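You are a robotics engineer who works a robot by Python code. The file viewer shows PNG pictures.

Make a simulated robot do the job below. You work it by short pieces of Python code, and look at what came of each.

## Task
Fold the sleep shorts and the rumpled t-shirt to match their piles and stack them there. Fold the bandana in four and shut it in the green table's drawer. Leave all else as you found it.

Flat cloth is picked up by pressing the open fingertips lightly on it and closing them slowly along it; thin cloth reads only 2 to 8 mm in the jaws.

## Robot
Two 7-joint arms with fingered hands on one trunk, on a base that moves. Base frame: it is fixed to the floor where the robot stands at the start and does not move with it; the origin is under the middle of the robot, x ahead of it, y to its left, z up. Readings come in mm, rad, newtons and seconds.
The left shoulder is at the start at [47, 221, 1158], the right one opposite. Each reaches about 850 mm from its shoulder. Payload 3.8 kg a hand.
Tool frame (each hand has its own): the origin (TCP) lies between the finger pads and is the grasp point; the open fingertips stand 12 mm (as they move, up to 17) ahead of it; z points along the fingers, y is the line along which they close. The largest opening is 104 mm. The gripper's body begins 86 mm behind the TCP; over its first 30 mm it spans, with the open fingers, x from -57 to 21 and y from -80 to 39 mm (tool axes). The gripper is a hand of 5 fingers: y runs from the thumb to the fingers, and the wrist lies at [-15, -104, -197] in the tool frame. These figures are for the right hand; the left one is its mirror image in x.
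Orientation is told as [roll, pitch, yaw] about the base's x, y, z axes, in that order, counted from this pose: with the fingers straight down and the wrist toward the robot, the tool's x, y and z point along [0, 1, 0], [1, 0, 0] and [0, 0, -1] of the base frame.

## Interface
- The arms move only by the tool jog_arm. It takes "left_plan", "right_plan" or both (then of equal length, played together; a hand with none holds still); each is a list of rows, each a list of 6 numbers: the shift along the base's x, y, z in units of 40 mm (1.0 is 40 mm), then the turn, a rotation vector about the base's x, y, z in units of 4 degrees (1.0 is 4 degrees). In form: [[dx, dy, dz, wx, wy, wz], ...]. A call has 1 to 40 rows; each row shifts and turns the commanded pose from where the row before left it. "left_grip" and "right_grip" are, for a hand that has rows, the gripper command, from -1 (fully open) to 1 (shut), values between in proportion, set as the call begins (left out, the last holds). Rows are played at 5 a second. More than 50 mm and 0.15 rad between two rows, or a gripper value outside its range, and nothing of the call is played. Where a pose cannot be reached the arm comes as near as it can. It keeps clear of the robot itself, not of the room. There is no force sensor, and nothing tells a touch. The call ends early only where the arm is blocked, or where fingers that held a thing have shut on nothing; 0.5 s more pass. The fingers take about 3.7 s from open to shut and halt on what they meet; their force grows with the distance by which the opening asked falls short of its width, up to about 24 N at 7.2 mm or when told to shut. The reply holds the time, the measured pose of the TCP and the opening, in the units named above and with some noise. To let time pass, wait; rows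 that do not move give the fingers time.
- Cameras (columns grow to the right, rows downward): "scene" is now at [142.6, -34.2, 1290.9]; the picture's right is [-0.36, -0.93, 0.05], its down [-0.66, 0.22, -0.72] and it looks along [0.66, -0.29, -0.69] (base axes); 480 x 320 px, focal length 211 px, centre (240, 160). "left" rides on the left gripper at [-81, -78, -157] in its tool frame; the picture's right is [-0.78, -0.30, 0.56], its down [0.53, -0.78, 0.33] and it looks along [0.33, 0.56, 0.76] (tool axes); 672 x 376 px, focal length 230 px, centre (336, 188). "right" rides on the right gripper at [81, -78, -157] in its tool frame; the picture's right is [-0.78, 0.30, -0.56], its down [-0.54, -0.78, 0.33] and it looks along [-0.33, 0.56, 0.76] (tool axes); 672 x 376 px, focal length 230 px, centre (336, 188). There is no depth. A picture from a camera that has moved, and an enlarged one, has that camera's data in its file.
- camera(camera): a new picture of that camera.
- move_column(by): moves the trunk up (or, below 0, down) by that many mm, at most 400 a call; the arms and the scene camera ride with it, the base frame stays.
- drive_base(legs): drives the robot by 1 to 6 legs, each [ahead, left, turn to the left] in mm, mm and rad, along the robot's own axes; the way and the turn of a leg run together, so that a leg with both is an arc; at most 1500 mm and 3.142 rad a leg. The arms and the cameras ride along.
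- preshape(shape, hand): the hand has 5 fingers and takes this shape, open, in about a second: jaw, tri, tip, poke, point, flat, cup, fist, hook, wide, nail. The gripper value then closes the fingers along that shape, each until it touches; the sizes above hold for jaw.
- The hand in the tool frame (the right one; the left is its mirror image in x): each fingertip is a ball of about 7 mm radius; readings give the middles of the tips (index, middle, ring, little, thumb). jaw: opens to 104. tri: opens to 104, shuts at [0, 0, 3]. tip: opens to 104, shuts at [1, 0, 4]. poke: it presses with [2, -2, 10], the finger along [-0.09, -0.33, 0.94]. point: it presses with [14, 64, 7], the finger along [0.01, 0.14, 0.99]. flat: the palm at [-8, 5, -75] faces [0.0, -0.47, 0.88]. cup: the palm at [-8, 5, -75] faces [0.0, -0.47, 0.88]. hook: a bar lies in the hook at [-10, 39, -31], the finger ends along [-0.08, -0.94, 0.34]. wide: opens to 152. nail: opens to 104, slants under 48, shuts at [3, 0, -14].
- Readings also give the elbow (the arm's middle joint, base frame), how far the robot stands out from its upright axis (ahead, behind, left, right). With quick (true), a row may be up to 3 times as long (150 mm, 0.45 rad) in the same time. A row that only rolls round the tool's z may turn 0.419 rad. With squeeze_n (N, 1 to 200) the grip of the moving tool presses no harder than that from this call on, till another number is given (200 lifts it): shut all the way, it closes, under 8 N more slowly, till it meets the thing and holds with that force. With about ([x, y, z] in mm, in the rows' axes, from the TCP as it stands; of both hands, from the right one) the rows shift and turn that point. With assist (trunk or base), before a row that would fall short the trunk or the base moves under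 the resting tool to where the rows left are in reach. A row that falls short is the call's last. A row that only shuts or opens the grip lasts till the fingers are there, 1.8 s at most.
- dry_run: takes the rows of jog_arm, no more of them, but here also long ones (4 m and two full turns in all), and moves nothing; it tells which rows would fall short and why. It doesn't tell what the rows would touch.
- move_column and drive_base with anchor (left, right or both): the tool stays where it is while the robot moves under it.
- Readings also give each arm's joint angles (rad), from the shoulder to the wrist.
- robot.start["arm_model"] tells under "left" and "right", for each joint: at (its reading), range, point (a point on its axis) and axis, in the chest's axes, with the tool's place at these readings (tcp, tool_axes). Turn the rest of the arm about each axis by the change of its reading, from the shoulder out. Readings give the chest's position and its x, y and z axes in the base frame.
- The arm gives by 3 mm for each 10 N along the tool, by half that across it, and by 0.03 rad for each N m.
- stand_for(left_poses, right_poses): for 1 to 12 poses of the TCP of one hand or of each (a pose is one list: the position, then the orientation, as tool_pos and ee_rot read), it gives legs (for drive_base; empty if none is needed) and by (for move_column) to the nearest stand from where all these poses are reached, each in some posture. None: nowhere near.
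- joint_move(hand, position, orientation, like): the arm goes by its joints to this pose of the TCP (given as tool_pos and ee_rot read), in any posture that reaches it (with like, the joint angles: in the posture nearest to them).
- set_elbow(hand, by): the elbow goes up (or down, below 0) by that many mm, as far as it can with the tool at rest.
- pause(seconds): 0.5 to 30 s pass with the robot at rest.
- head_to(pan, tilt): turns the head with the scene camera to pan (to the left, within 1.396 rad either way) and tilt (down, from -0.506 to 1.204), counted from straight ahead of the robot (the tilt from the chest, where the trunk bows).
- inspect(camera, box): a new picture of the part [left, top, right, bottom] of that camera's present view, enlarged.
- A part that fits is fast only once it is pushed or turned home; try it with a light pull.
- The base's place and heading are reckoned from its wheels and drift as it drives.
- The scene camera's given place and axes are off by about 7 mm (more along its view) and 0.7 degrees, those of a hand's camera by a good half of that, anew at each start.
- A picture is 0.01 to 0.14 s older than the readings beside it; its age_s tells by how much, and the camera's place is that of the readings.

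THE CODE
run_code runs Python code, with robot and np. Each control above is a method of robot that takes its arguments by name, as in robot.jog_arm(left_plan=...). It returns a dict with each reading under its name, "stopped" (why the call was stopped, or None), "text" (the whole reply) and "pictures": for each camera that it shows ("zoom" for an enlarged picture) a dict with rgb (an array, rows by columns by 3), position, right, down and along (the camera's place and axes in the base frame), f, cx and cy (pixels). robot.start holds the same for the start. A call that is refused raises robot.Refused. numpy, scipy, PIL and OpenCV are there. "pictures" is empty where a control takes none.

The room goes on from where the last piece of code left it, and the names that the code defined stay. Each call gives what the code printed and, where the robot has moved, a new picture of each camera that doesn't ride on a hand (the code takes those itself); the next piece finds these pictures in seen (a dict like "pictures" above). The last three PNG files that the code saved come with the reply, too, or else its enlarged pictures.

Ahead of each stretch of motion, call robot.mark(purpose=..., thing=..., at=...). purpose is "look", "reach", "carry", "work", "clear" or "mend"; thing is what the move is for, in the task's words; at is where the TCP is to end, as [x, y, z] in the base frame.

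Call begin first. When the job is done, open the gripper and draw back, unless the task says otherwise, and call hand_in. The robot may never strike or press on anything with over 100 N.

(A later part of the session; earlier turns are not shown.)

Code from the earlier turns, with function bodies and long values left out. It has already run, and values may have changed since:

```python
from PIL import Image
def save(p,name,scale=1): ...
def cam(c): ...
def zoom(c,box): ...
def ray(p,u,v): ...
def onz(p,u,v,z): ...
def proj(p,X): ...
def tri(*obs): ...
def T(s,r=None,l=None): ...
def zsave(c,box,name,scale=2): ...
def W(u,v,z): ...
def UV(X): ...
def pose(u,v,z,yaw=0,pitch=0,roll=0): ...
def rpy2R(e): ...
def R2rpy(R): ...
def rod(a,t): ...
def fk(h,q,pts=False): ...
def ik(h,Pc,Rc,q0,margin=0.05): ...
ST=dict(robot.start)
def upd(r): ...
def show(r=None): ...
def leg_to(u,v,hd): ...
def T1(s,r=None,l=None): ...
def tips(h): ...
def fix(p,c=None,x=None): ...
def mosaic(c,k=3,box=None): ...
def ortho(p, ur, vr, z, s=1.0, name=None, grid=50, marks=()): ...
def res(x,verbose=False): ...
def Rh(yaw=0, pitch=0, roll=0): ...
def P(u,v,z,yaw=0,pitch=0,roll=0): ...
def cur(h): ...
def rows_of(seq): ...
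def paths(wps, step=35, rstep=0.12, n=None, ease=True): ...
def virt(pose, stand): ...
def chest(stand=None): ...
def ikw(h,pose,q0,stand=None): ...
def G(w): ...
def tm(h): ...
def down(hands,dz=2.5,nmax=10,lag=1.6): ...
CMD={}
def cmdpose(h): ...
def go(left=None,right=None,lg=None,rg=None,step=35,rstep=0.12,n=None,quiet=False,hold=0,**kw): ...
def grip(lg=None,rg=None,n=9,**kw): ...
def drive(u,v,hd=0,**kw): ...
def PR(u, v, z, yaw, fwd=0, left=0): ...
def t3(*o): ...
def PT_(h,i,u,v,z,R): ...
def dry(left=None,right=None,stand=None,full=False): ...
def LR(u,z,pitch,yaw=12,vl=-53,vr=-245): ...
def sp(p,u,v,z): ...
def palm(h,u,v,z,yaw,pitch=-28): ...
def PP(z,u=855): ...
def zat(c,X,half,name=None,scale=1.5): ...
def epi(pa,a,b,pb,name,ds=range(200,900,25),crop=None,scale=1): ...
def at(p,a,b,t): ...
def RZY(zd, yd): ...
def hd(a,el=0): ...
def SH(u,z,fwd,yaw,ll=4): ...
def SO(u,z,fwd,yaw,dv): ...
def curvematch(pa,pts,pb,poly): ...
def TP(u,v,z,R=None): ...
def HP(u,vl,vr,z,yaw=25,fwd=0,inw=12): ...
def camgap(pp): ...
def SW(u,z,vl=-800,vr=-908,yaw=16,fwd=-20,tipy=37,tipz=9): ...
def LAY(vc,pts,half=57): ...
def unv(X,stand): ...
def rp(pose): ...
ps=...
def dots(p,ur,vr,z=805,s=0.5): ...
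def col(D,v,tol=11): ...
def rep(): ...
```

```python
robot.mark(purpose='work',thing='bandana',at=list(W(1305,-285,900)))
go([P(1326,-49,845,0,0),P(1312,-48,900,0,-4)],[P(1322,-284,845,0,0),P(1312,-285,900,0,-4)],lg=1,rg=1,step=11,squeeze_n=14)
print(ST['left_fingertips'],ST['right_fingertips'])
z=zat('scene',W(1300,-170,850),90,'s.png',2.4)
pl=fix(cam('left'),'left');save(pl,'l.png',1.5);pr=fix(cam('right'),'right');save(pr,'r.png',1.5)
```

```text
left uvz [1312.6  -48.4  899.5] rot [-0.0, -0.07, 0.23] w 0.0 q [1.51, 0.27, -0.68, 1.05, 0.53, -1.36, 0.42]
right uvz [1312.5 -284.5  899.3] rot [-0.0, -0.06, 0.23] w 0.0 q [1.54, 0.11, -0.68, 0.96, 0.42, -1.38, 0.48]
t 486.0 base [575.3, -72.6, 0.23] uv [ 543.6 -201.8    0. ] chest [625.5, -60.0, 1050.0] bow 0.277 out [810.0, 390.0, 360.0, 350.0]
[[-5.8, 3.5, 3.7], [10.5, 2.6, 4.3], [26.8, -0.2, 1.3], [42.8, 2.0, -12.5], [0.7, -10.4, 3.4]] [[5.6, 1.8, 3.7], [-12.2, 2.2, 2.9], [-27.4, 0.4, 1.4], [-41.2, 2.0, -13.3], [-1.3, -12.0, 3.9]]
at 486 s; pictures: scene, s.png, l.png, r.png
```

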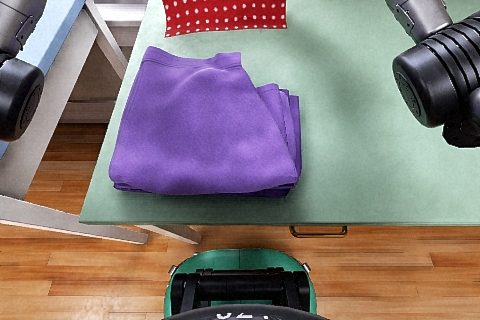

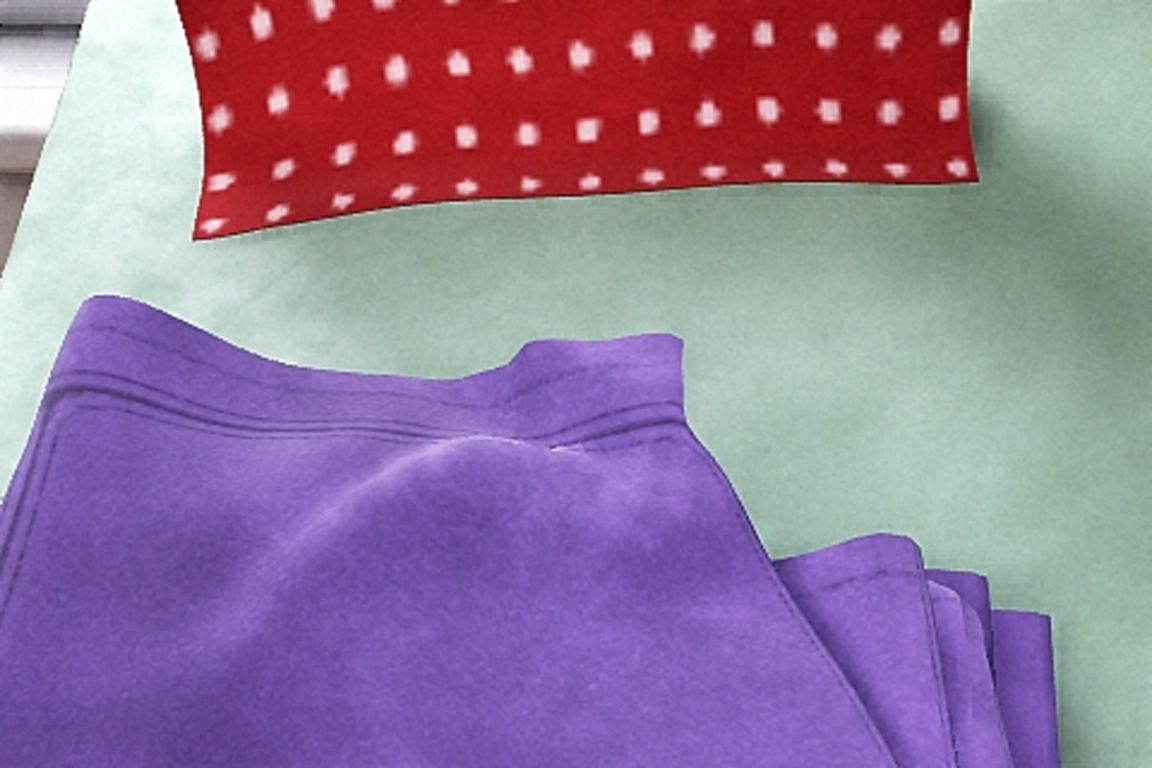

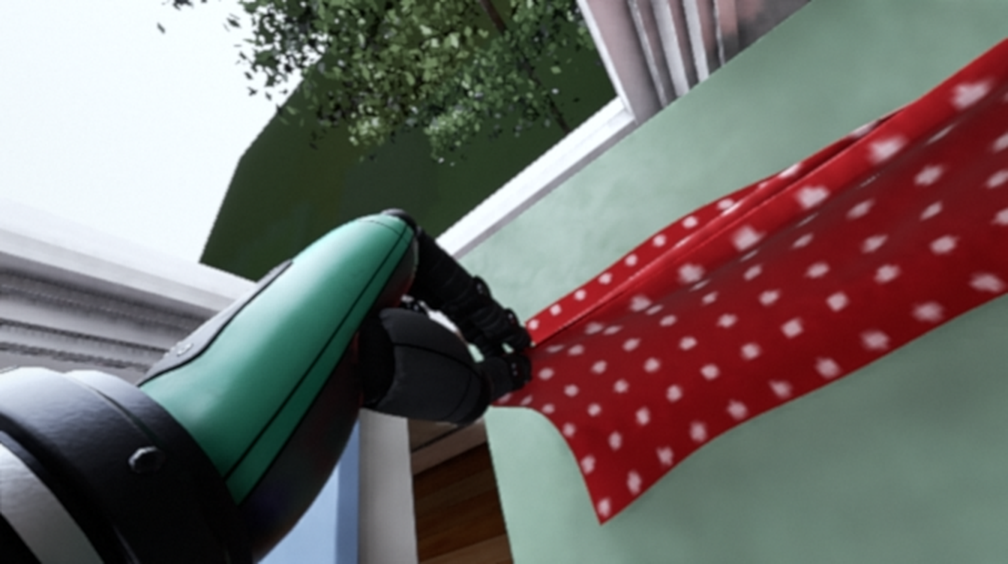

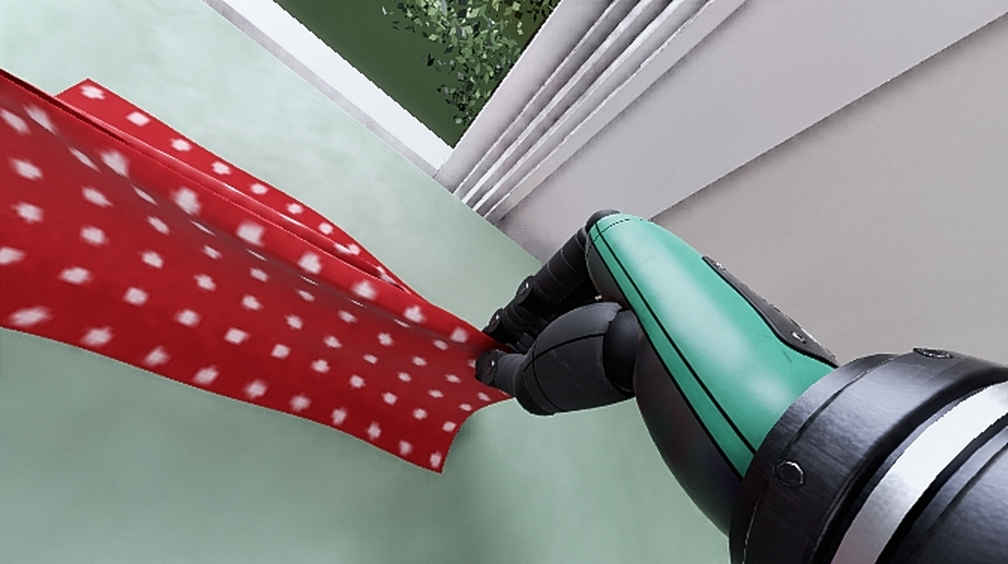

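```python
robot.mark(purpose='carry',thing='bandana',at=list(W(1265,-285,965)))
go([P(1295,-48,945,0,-8),P(1268,-48,968,0,-14)],[P(1295,-285,945,0,-8),P(1268,-285,968,0,-14)],step=14,quiet=True)
r=upd(robot.move_column(by=100));CMD.clear();show(r);print(r['stopped'])
def L2(vc,pts,half=118.5): return [(P(u,vc+half,z_,0,-f),P(u,vc-half,z_,0,-f)) for u,z_,f in pts]
K=L2(-590,[(1130,960,20),(1090,925,24),(1010,890,30),(930,850,34),(870,826,36)])
print('lay');dry([k[0] for k in K],[k[1] for k in K],stand=(440,-500,0))
for st in((320,-430,0),(440,-500,0)):
    print(st);dry(None,[P(915,-590,900,45,-10),P(915,-590,860,90,0),P(915,-590,812,90,0)],stand=st)
    dry([P(915,-590,900,-45,-10),P(915,-590,860,-90,0),P(915,-590,812,-90,0)],None,stand=st)
save(cam('left'),'l.png',1.5);save(cam('right'),'r.png',1.5)
```

```text
left uvz [1269.2  -48.3 1065.2] rot [-0.0, -0.25, 0.23] w 0.0 q [1.25, 0.22, -0.45, 1.28, 0.3, -1.4, 0.36]
right uvz [1269.7 -284.5 1065. ] rot [0.0, -0.24, 0.23] w 0.0 q [1.27, 0.05, -0.46, 1.2, 0.16, -1.41, 0.41]
t 490.4 base [575.2, -72.6, 0.23] uv [ 543.5 -201.8    0. ] chest [586.9, -69.0, 1158.7] bow 0.135 out [760.0, 390.0, 340.0, 350.0]
None
lay
every row is in reach
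(320, -430, 0)
every row is in reach
left hand would fall short: row 2, 3 (row 2: joint 2 at its end (1 is at the shoulder); short by 2.0 mm and 0.052 rad; the last pose is in reach with the trunk moved by -50.0 mm; with assist the robot looks for a place from which the rows are in reach)
(440, -500, 0)
every row is in reach
every row is in reach
at 491 s; pictures: scene, l.png, r.png
```

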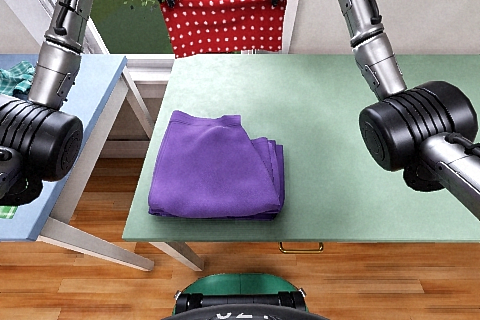

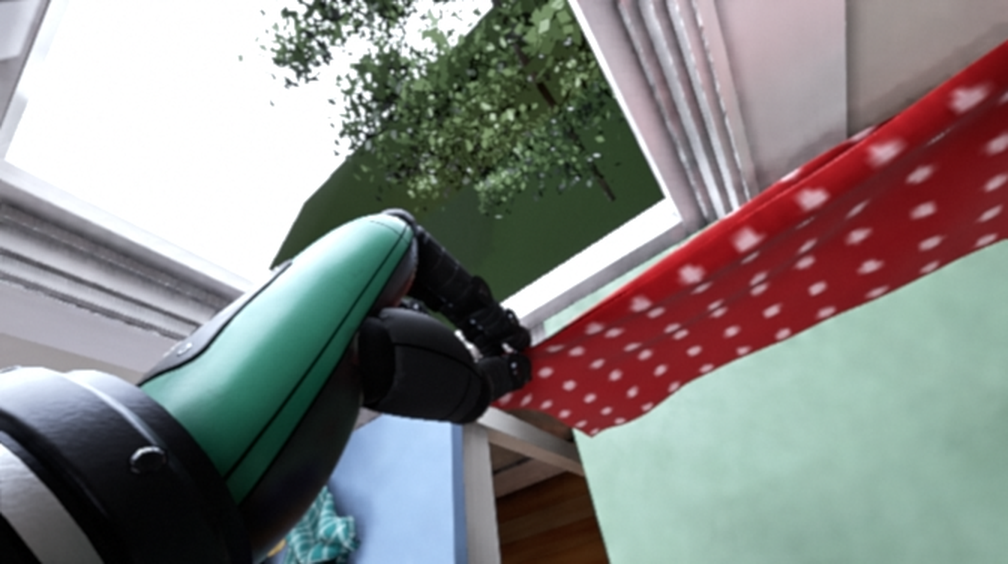

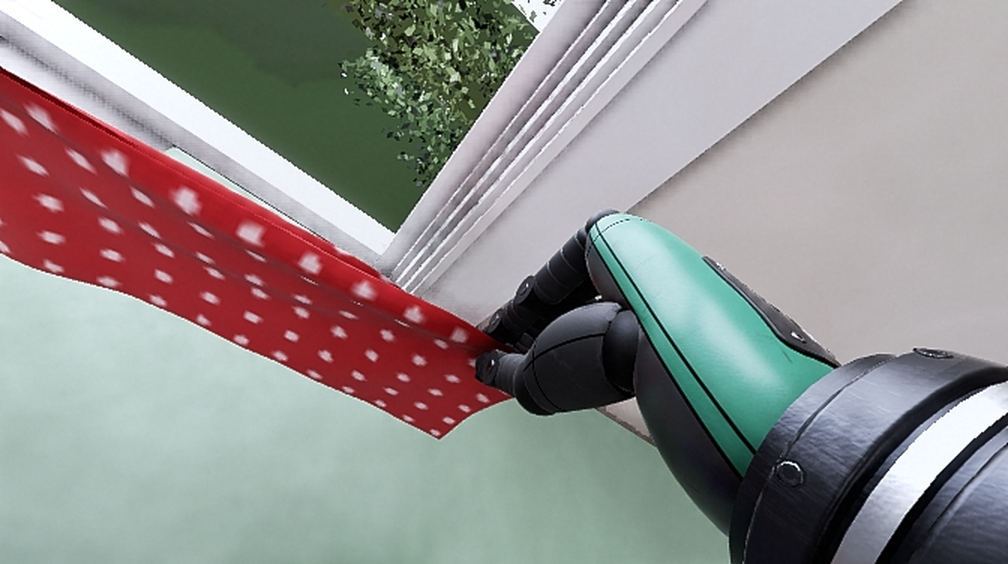

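```python
robot.mark(purpose='carry',thing='bandana',at=list(W(880,-700,826)))
drive(440,-530,0)
K=L2(-585,[(1135,960,22)],118.3)
go([k[0] for k in K],[k[1] for k in K],step=22,hold=1)
ps2=mosaic('scene',3,[120,0,400,260]);Image.fromarray(ps2['rgb'][0:780,360:1200]).resize((1176,1092)).save('s.png')
pl=fix(cam('left'),'left');save(pl,'l.png',1.5);pr=fix(cam('right'),'right');save(pr,'r.png',1.5)
```

```text
left uvz [1167.4 -383.2 1066.2] rot [0.0, -0.24, 0.23] w 0.0 q [1.25, 0.22, -0.46, 1.28, 0.3, -1.4, 0.36]
right uvz [1166.3 -619.8 1066.4] rot [0.0, -0.24, 0.23] w 0.0 q [1.27, 0.05, -0.46, 1.2, 0.16, -1.41, 0.41]
t 494.2 base [550.4, -415.7, 0.222] uv [ 441.1 -530.2    0. ] chest [562.6, -415.0, 1158.6] bow 0.135 out [760.0, 360.0, 340.0, 320.0]
left off by [-0.4 -2.6  0.9]
right off by [-0.9 -2.2  0.2]
left uvz [1134.6 -469.3  960.9] rot [0.0, -0.38, 0.23] w 0.0 q [0.97, 0.22, -0.66, 1.5, 0.04, -1.22, 0.68]
right uvz [1134.1 -705.5  960.2] rot [0.0, -0.39, 0.23] w 0.0 q [0.87, 0.38, -0.48, 1.59, 0.2, -1.15, 0.5]
t 496.8 base [550.4, -416.1, 0.222] uv [ 441.  -530.6    0. ] chest [562.0, -416.9, 1159.0] bow 0.134 out [720.0, 360.0, 340.0, 390.0]
at 497 s; pictures: scene, s.png, l.png, r.png
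```

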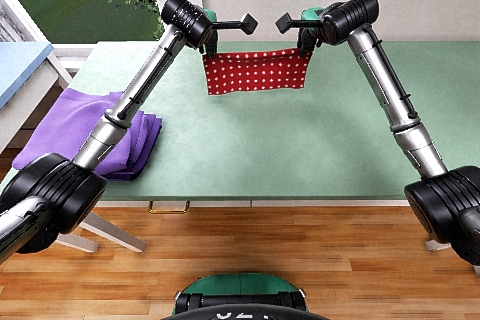

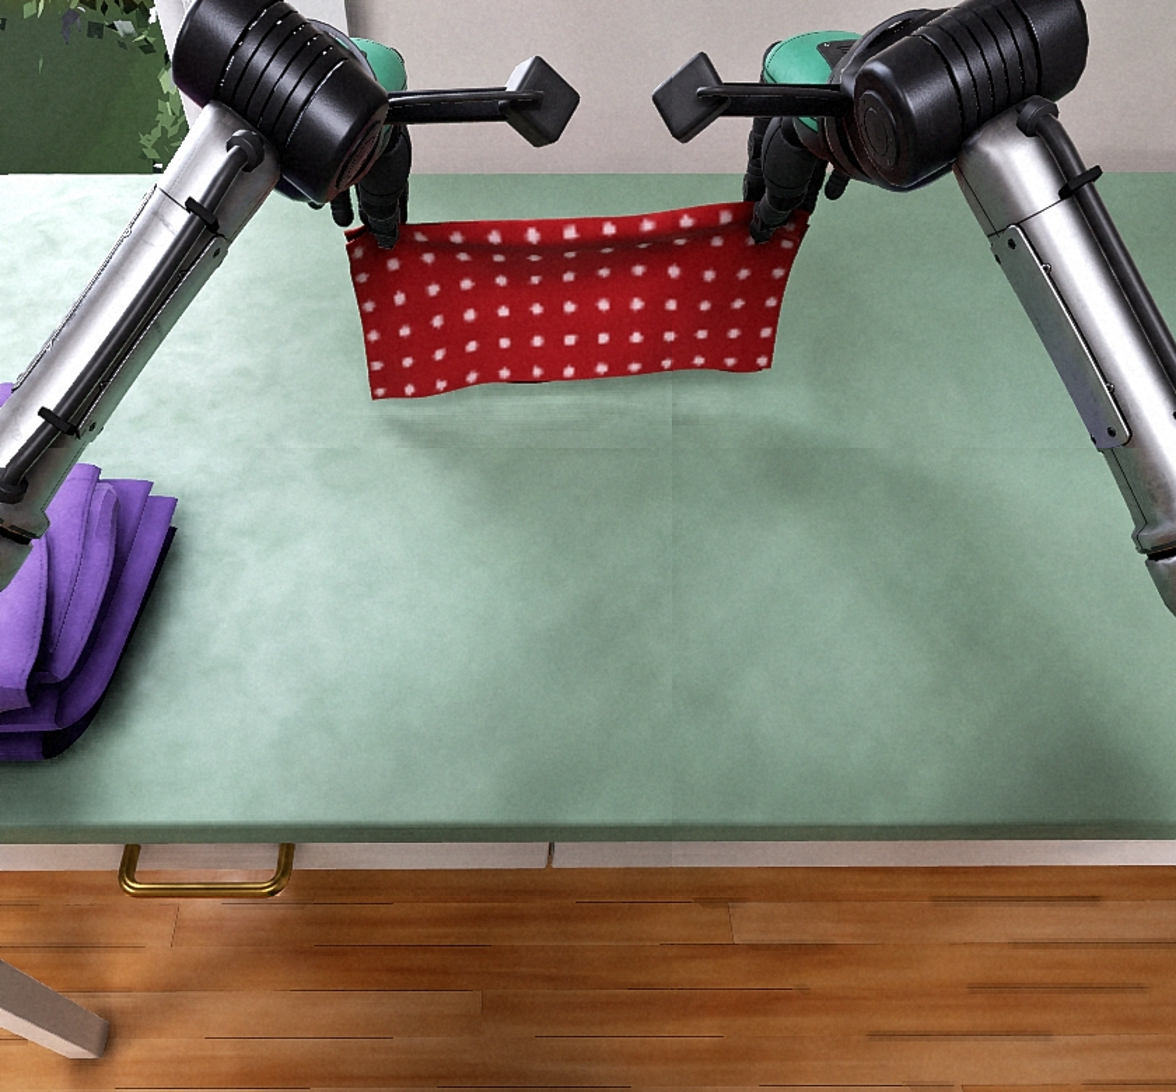

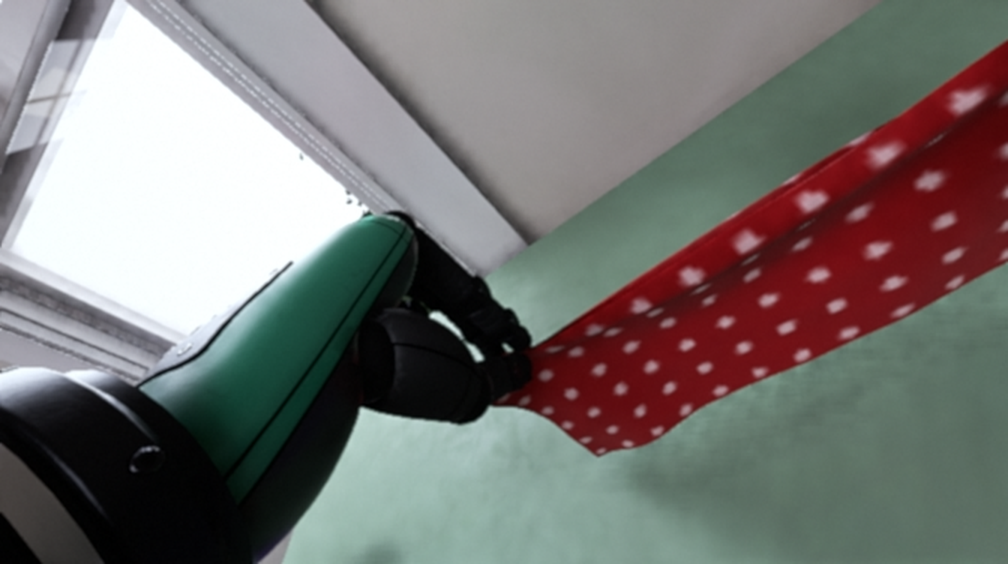

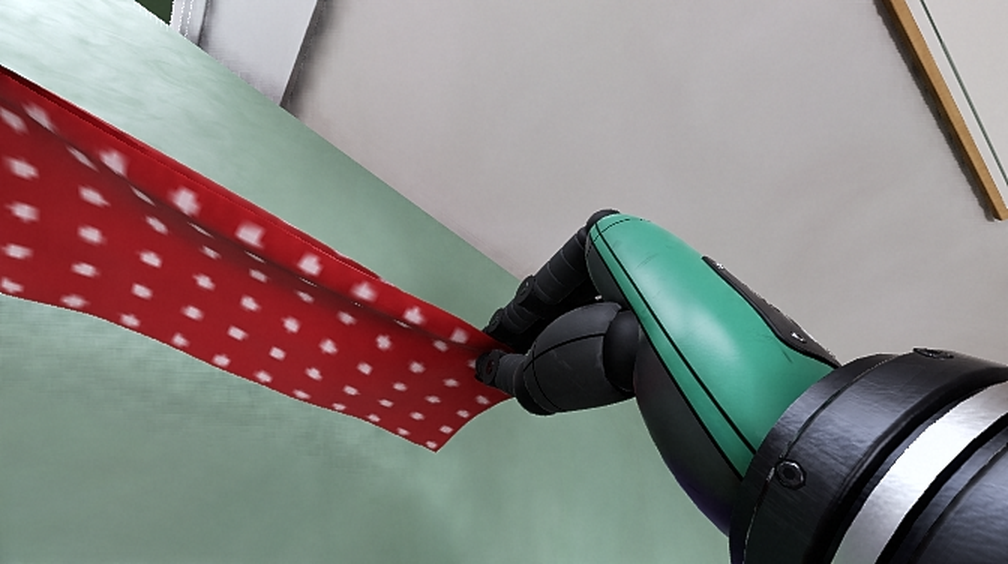

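```python
K=L2(-585,[(1122,926,25),(1080,908,28),(1015,882,32),(950,853,35),(900,831,37),(875,824,38)],118.3)
if dry([k[0] for k in K],[k[1] for k in K]):
    go([k[0] for k in K],[k[1] for k in K],step=16)
    print('elbows',UV(ST['left_elbow']),UV(ST['right_elbow']))
    z=zat('scene',W(930,-585,810),85,'s.png',2.4)
    pl=fix(cam('left'),'left');save(pl,'l.png',1.5);pr=fix(cam('right'),'right');save(pr,'r.png',1.5)
```

```text
every row is in reach
left off by [-0.9 -2.3  0. ]
right off by [-1.  -1.7  0.7]
left uvz [ 874.1 -469.   824. ] rot [0.0, -0.66, 0.23] w 0.0 q [0.09, 0.58, -0.91, 2.23, -0.9, -1.12, 1.27]
right uvz [ 874.  -705.   824.7] rot [0.0, -0.66, 0.23] w 0.0 q [-0.36, 0.55, -0.33, 2.34, -0.74, -0.68, 1.08]
t 501.9 base [550.4, -416.1, 0.222] uv [ 441.  -530.6    0. ] chest [562.1, -417.0, 1158.5] bow 0.135 out [450.0, 360.0, 420.0, 440.0]
elbows [ 499.7 -173.5  896. ] [ 392.6 -898.2  916. ]
at 502 s; pictures: scene, s.png, l.png, r.png
```

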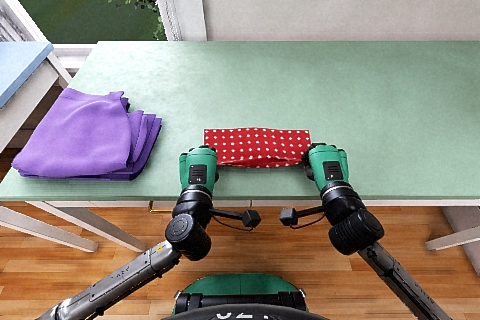

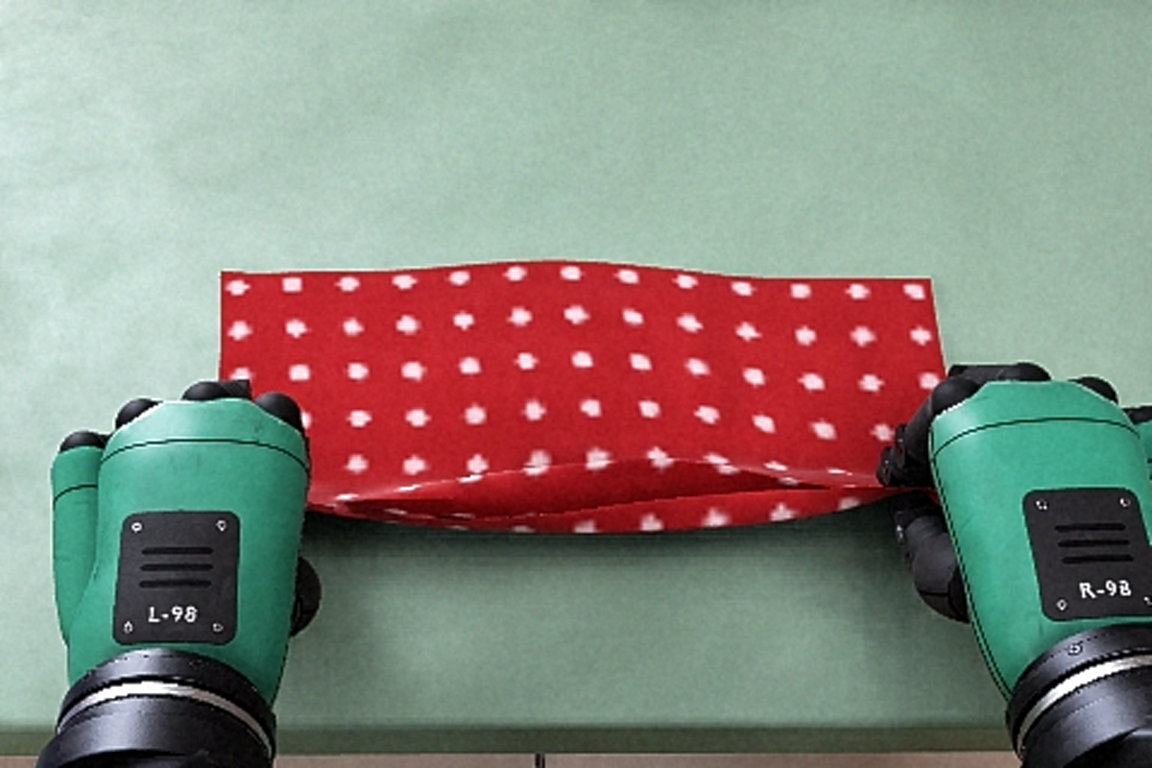

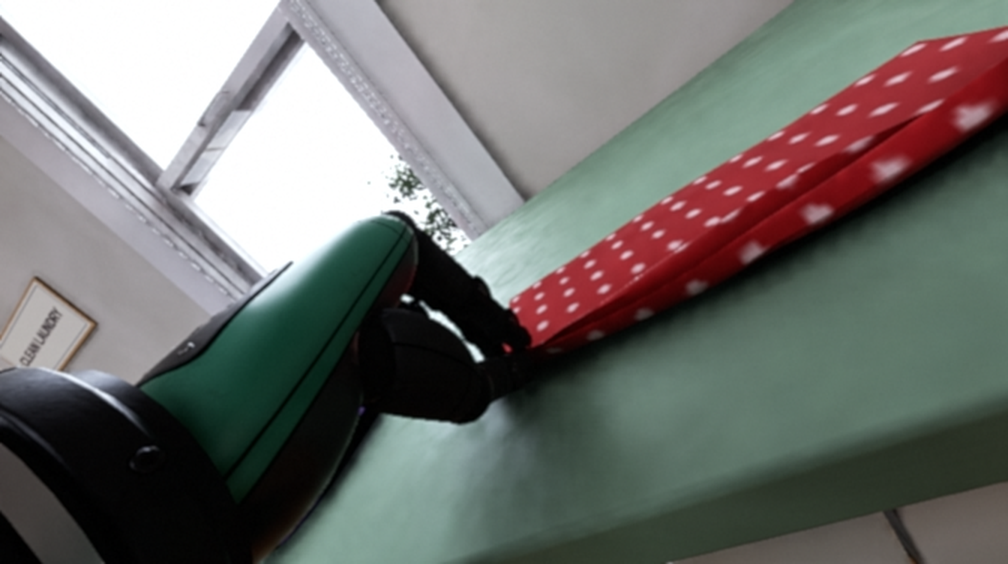

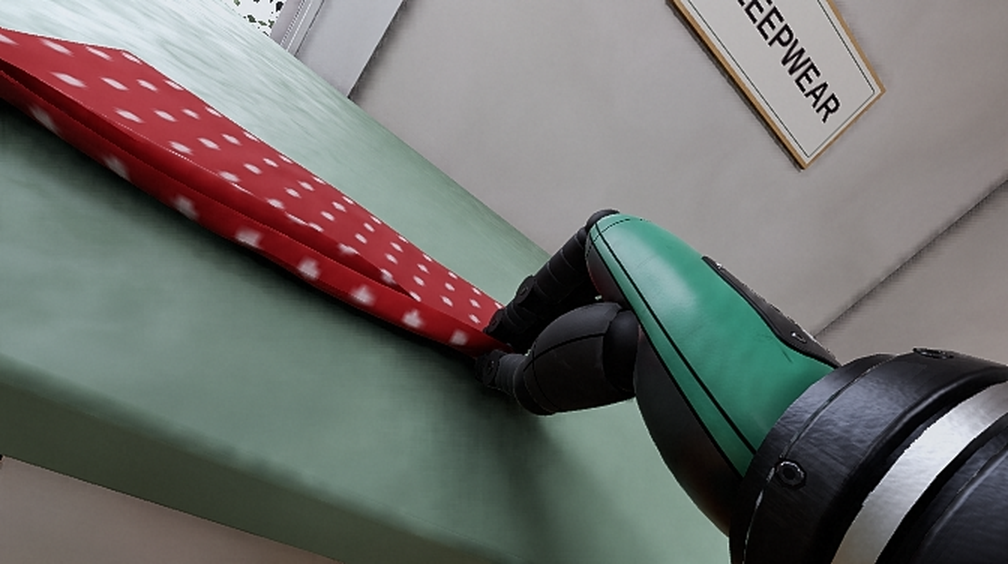

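```python
A=L2(-585,[(871,829,38)],118.3);B=L2(-585,[(845,838,36),(845,875,30),(880,930,22)],118.3)
if dry([k[0] for k in A+B],[k[1] for k in A+B]):
    robot.mark(purpose='clear',thing='bandana',at=list(B[-1][1][0]))
    go([A[0][0]],[A[0][1]],lg=G(34),rg=G(34),n=4,hold=2,quiet=True,squeeze_n=200)
    go([k[0] for k in B],[k[1] for k in B],step=16)
    z=zat('scene',W(930,-585,810),85,'s.png',2.4)
    pl=fix(cam('left'),'left');save(pl,'l.png',1.5);pr=fix(cam('right'),'right');save(pr,'r.png',1.5)
```

```text
right hand would fall short: row 3, 4 (row 3: joint 4 at its end (1 is at the shoulder); short by 19.0 mm and 0.052 rad; the last pose is in reach with the trunk moved by 50.0 mm; with assist the robot looks for a place from which the rows are in reach)
at 502 s; pictures: scene
```

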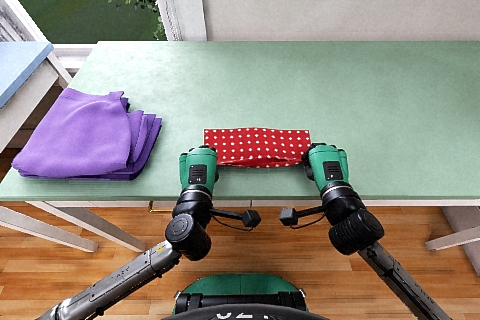

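```python
A=L2(-585,[(871,829,38)],118.3);B=L2(-585,[(848,836,36)],134)+L2(-585,[(860,868,30)],162)+L2(-585,[(905,925,22)],175)
if dry([k[0] for k in A+B],[k[1] for k in A+B]):
    robot.mark(purpose='clear',thing='bandana',at=list(B[-1][1][0]))
    go([A[0][0]],[A[0][1]],lg=G(34),rg=G(34),n=4,hold=2,quiet=True,squeeze_n=200)
    go([k[0] for k in B],[k[1] for k in B],step=16)
    z=zat('scene',W(930,-585,810),85,'s.png',2.4)
    pl=fix(cam('left'),'left');save(pl,'l.png',1.5);pr=fix(cam('right'),'right');save(pr,'r.png',1.5)
```

```text
right hand would fall short: row 3, 4 (row 3: joint 4 at its end (1 is at the shoulder); short by 9.0 mm and 0.017 rad; another posture of the arm reaches the last pose; with assist the robot looks for a place from which the rows are in reach)
at 502 s; pictures: scene
```

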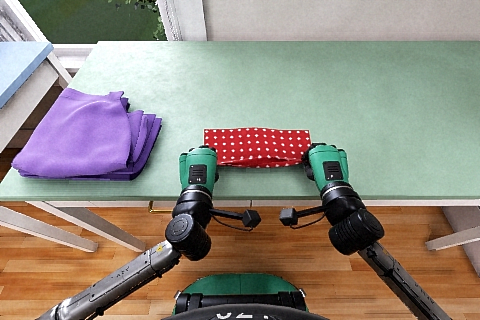

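```python
B=L2(-585,[(850,835,37)],136)+L2(-585,[(864,846,36)],170)+L2(-585,[(900,880,29)],180)+L2(-585,[(935,920,22)],182)
if dry([k[0] for k in A+B],[k[1] for k in A+B]):
    robot.mark(purpose='clear',thing='bandana',at=list(B[-1][1][0]))
    go([A[0][0]],[A[0][1]],lg=G(34),rg=G(34),n=4,hold=2,quiet=True,squeeze_n=200)
    go([k[0] for k in B],[k[1] for k in B],step=17)
    z=zat('scene',W(930,-585,810),85,'s.png',2.4)
    pl=fix(cam('left'),'left');save(pl,'l.png',1.5);pr=fix(cam('right'),'right');save(pr,'r.png',1.5)
```

```text
every row is in reach
left off by [-1.2 -2.4  1.1]
right off by [-1.  -2.2  0.3]
left off by [-1.  -1.8  0.8]
right off by [-0.6 -2.7  0.3]
left uvz [ 934.  -404.8  920.8] rot [0.0, -0.38, 0.23] w 35.9 q [0.44, 0.68, -0.62, 2.35, 0.0, -1.41, 0.88]
right uvz [ 934.4 -769.7  920.3] rot [0.0, -0.38, 0.23] w 35.0 q [0.15, 0.98, -0.22, 2.37, 0.27, -1.12, 0.85]
t 506.3 base [550.4, -416.2, 0.222] uv [ 441.  -530.7    0. ] chest [561.9, -417.0, 1158.8] bow 0.134 out [540.0, 360.0, 460.0, 540.0]
at 506 s; pictures: scene, s.png, l.png, r.png
```

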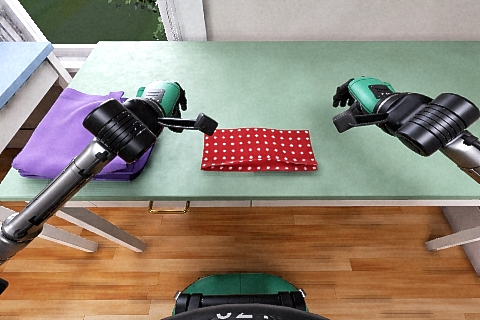

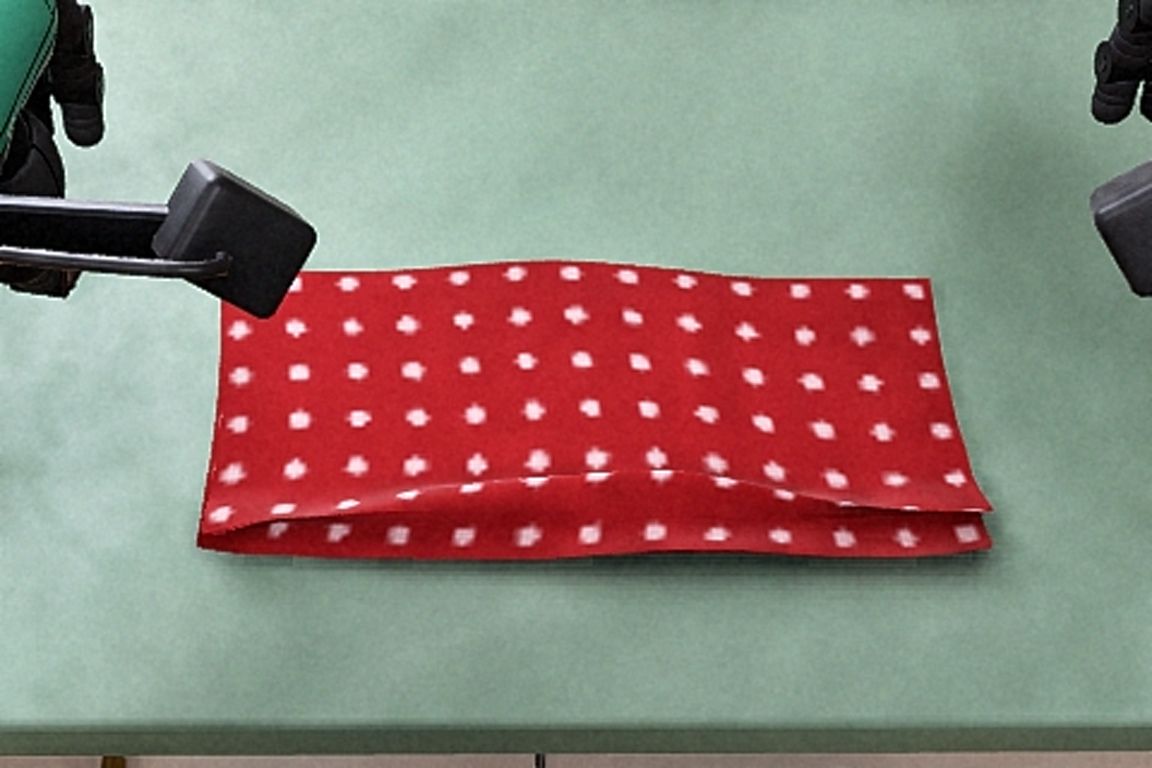

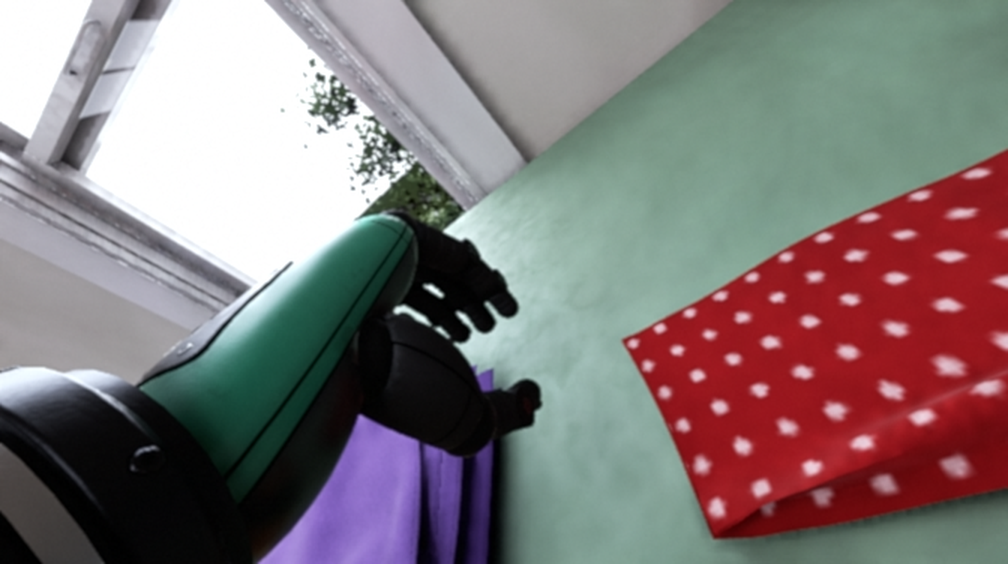

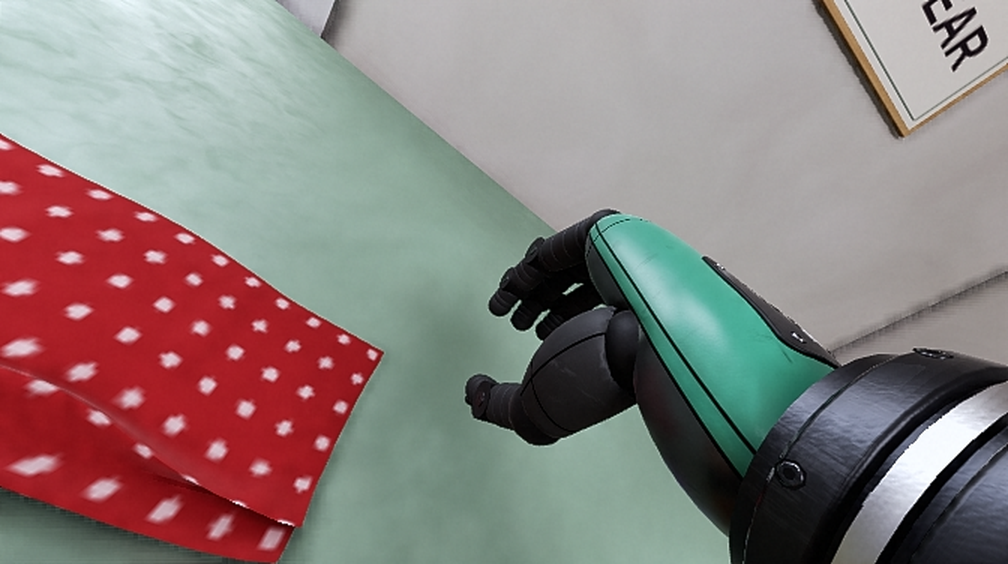

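```python
f=1/1.5
print('TR corner',t3((z,931,279),(pr,383*f,352*f)))
print('pleat R end',t3((z,991,510),(pr,303*f,525*f)))
print('fold R end',t3((z,990,548),(pr,277*f,562*f)))
print('fold L end',t3((z,198,547),(pl,714*f,538*f)))
print('row8 dots',t3((z,472,487),(pl,922*f,417*f)),t3((z,537,481),(pl,990*f,387*f)),t3((z,662,474),(pr,42*f,386*f)),t3((z,724,482),(pr,98*f,416*f)))
print('row7 dots',t3((z,463,537),(pl,955*f,467*f)),t3((z,716,535),(pr,35*f,465*f)),t3((z,778,536),(pr,102*f,489*f)))
print('row9 dots',t3((z,477,464),(pl,890*f,390*f)),t3((z,714,462),(pr,130*f,398*f)))
ortho(z,(800,1060),(-780,-400),808,0.36,'o.png')
zr=zat('right',W(900,-725,812),75,'r.png',1.5);zl=zat('left',W(900,-445,812),75,'l.png',1.5)
k=1/1.4
A_=lambda x,y:(ps2,x*k+360,y*k)
print('handle',t3(A_(131,886),(ps,752/.85,598/.85)),t3(A_(277,886),(ps,870/.85,598/.85)))
```

```text
TR corner (array([ 974.9, -734. ,  818.6]), array([0.5, 0.2]))
pleat R end (array([ 860.1, -732.7,  821.8]), array([1.3, 0.6]))
fold R end (array([ 845. , -729.4,  820.1]), array([1.1, 0.6]))
fold L end (array([ 852.9, -441.5,  816.8]), array([0.9, 0.5]))
row8 dots (array([ 871.6, -540.6,  822.8]), array([5.7, 3.4])) (array([ 874.2, -565.1,  821.9]), array([5.4, 3.4])) (array([ 876.8, -612.6,  824.7]), array([0.9, 0.6])) (array([ 873.4, -635.1,  824.1]), array([1.4, 0.9]))
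row7 dots (array([ 855.1, -537.1,  815.1]), array([5.1, 3.2])) (array([ 854.3, -631.2,  817.3]), array([0.3, 0.2])) (array([ 853.4, -654.2,  816.8]), array([0.8, 0.5]))
row9 dots (array([ 889., -543.,  812.]), array([5.5, 3. ])) (array([ 888.9, -635.3,  813.1]), array([1. , 0.6]))
handle (array([ 782.3, -302.6,  727. ]), array([1. , 1.3])) (array([ 782.8, -392. ,  718.7]), array([1.8, 2.5]))
at 506 s; pictures: o.png, r.png, l.png
```

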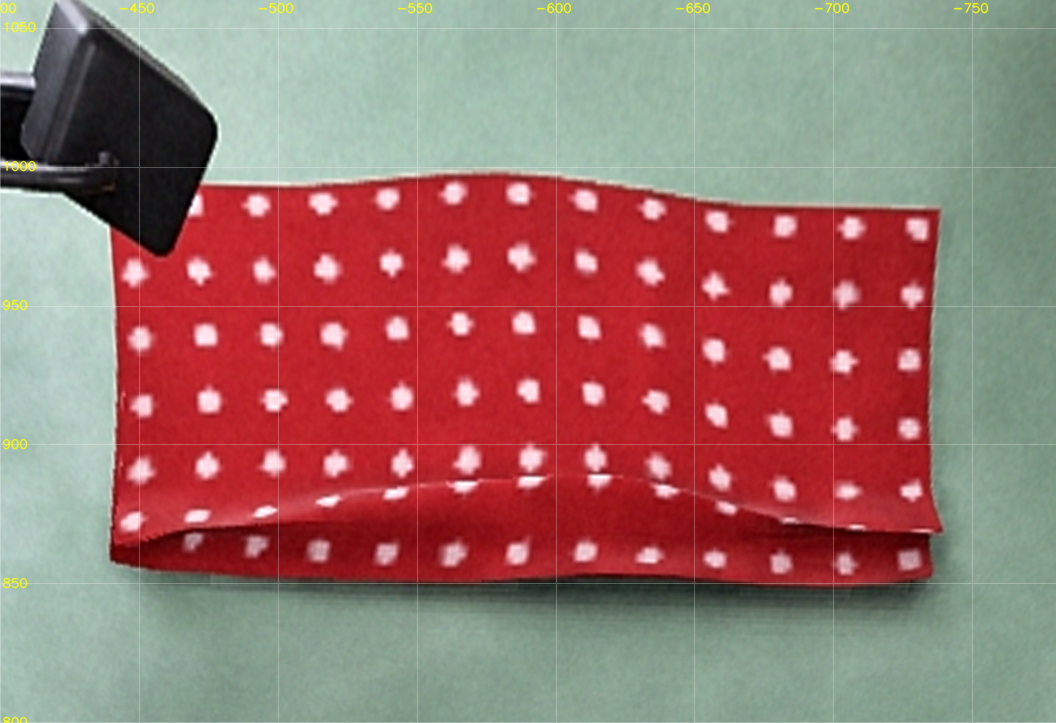

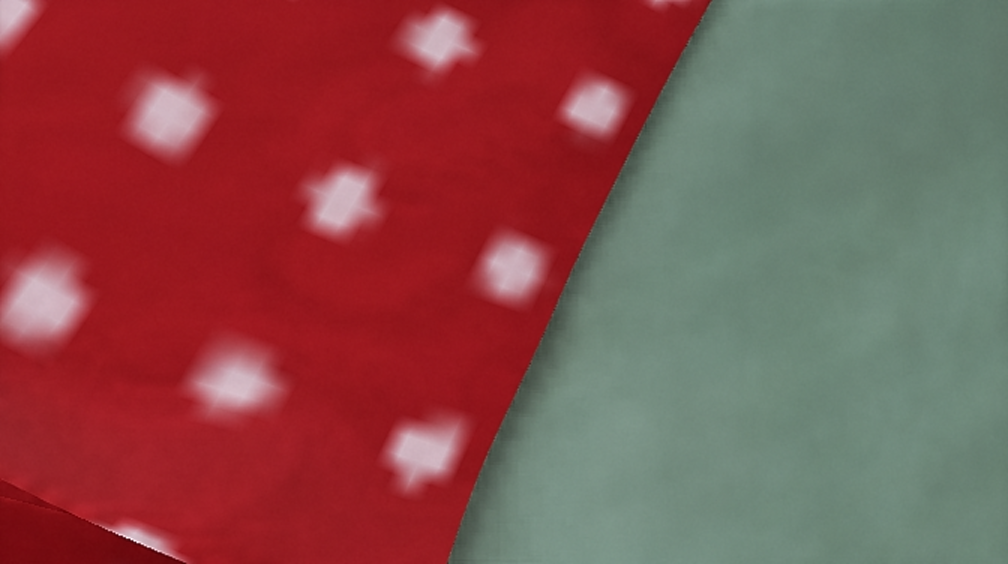

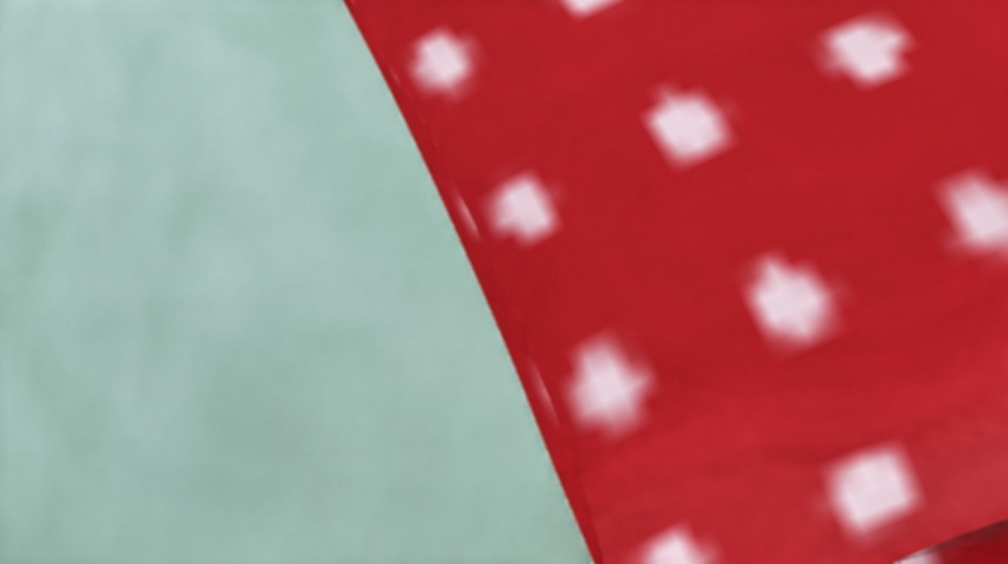

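```python
p1=[v for v in [globals().get('ps')]][0]
zh=zat('scene',W(790,-347,723),40,'s.png',2.2)
print('gap bottom',UV(onz(ps2,549*k+360,867*k,690)),UV(onz(ps2,549*k+360,867*k,670)),UV(onz(ps2,549*k+360,867*k,650)))
for zz in(723,):
    print('bar',UV(onz(ps2,200*k+360,890*k,zz)),'post top',UV(onz(ps2,132*k+360,846*k,zz)))
for pit in(-60,-72):
  for st in((300,-545,0),):
    L=[P(740,-365,860,0,-40),P(700,-347,760,0,pit),P(786,-347,721,0,pit),P(650,-347,721,0,pit),P(510,-347,721,0,pit)]
    print(pit,st);dry(L,None,stand=st)
    q=np.array(ST['left_joint angles'])
    for p_ in L: q,e,er,el=ikw('left',p_,q,st);print(np.round(q,2),round(e,1),unv(el,st))
```

```text
gap bottom [ 804.9 -568.3  690. ] [ 812.6 -569.5  670. ] [ 820.3 -570.7  650. ]
bar [ 781.1 -345.3  723. ] post top [ 811.5 -296.   723. ]
-60 (300, -545, 0)
every row is in reach
[-0.   1.1 -0.7  2.4 -0.7 -1.   1.5] 0.0 [347.1 -82.6 991.2]
[-0.   0.9 -1.   1.9 -1.6 -1.2  2.2] 0.0 [ 334.5 -106.2  960.9]
[ 0.2  0.8 -1.   1.6 -1.6 -1.1  2.3] 0.0 [ 376.2 -144.6  925.2]
[-0.1  0.9 -1.1  1.8 -1.7 -1.3  2.3] 0.0 [ 320.3 -115.1  952.8]
[-0.3  0.9 -1.2  1.8 -1.9 -1.6  2.3] 0.0 [ 275.7 -109.2  971.4]
-72 (300, -545, 0)
every row is in reach
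[-0.   1.1 -0.7  2.4 -0.7 -1.   1.5] 0.0 [347.1 -82.6 991.2]
[ 0.1  0.8 -1.1  1.7 -1.8 -1.4  2.4] 0.0 [ 348.7 -124.6  941.1]
[ 0.3  0.7 -1.1  1.4 -1.8 -1.3  2.5] 0.0 [ 394.3 -168.2  910.9]
[ 0.   0.8 -1.2  1.6 -1.9 -1.5  2.4] 0.0 [ 333.8 -137.4  930.2]
[-0.2  0.8 -1.3  1.6 -2.  -1.8  2.4] 0.0 [ 284.2 -132.1  944.3]
at 506 s; pictures: scene, s.png
```

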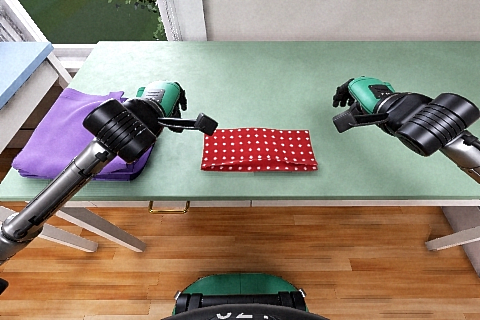

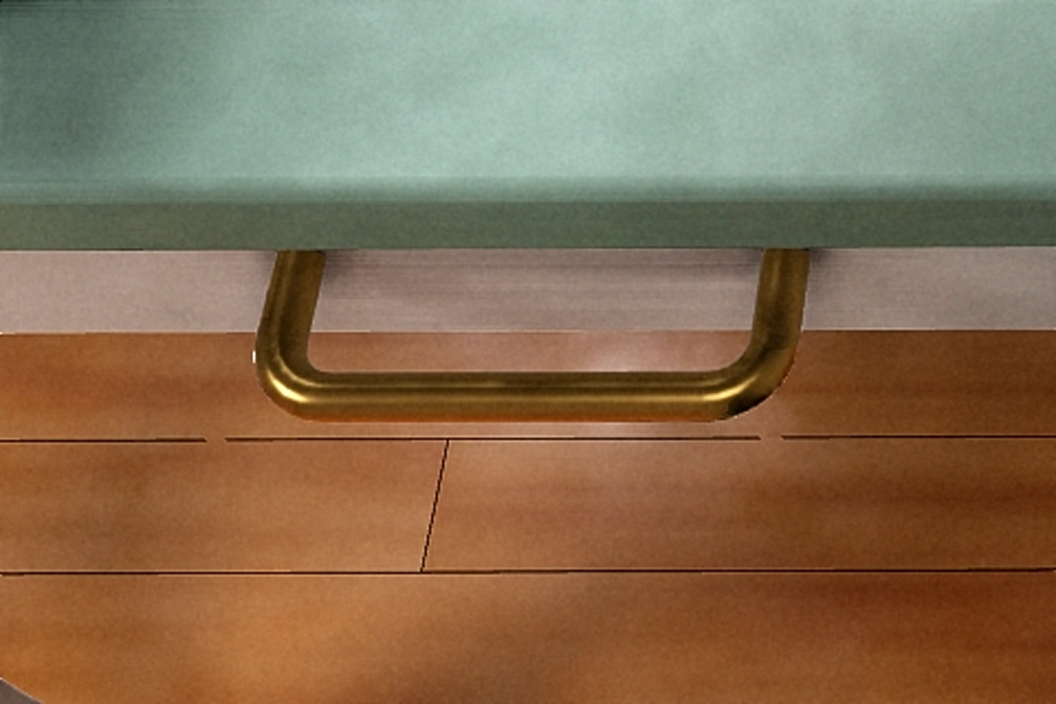

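```python
robot.mark(purpose='reach',thing="green table's drawer",at=list(W(786,-350,721)))
drive(300,-545,0)
L=[P(745,-385,875,0,-34),P(705,-358,800,0,-50),P(722,-350,748,0,-60)]
if dry(L):
    go(L,lg=G(40),step=24)
    print(tm('left'))
    zh2=zat('scene',W(790,-347,723),50,'s.png',2.2)
    pl=fix(cam('left'),'left');save(pl,'l.png',1.5)
    zl=zat('left',W(782,-347,722),110,'l2.png',1.5)
```

```text
left uvz [ 791.7 -416.6  920.1] rot [0.0, -0.38, 0.23] w 35.9 q [0.44, 0.68, -0.62, 2.35, 0.0, -1.41, 0.88]
right uvz [ 793.8 -781.   920. ] rot [0.0, -0.38, 0.24] w 35.0 q [0.15, 0.98, -0.22, 2.38, 0.27, -1.12, 0.85]
t 508.3 base [419.1, -466.5, 0.232] uv [ 301.7 -549.8    0. ] chest [427.3, -463.3, 1158.8] bow 0.135 out [540.0, 360.0, 460.0, 540.0]
every row is in reach
left uvz [ 721.8 -350.6  747.9] rot [0.0, -1.05, 0.23] w 41.2 q [-0.17, 0.77, -0.74, 1.84, -1.76, -1.0, 2.26]
right uvz [ 793.4 -780.9  920.5] rot [0.0, -0.38, 0.24] w 35.0 q [0.15, 0.98, -0.22, 2.38, 0.27, -1.12, 0.85]
t 510.8 base [419.1, -466.4, 0.232] uv [ 301.7 -549.7    0. ] chest [426.6, -463.4, 1158.6] bow 0.134 out [540.0, 360.0, 490.0, 540.0]
[array([ 738.7, -356.2,  768.7]), array([ 737.9, -339.2,  769.3]), array([ 736. , -323.9,  771.7]), array([ 726.1, -308.4,  779. ]), array([ 709.7, -350.3,  723. ])]
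at 511 s; pictures: scene, s.png, l.png, l2.png
```

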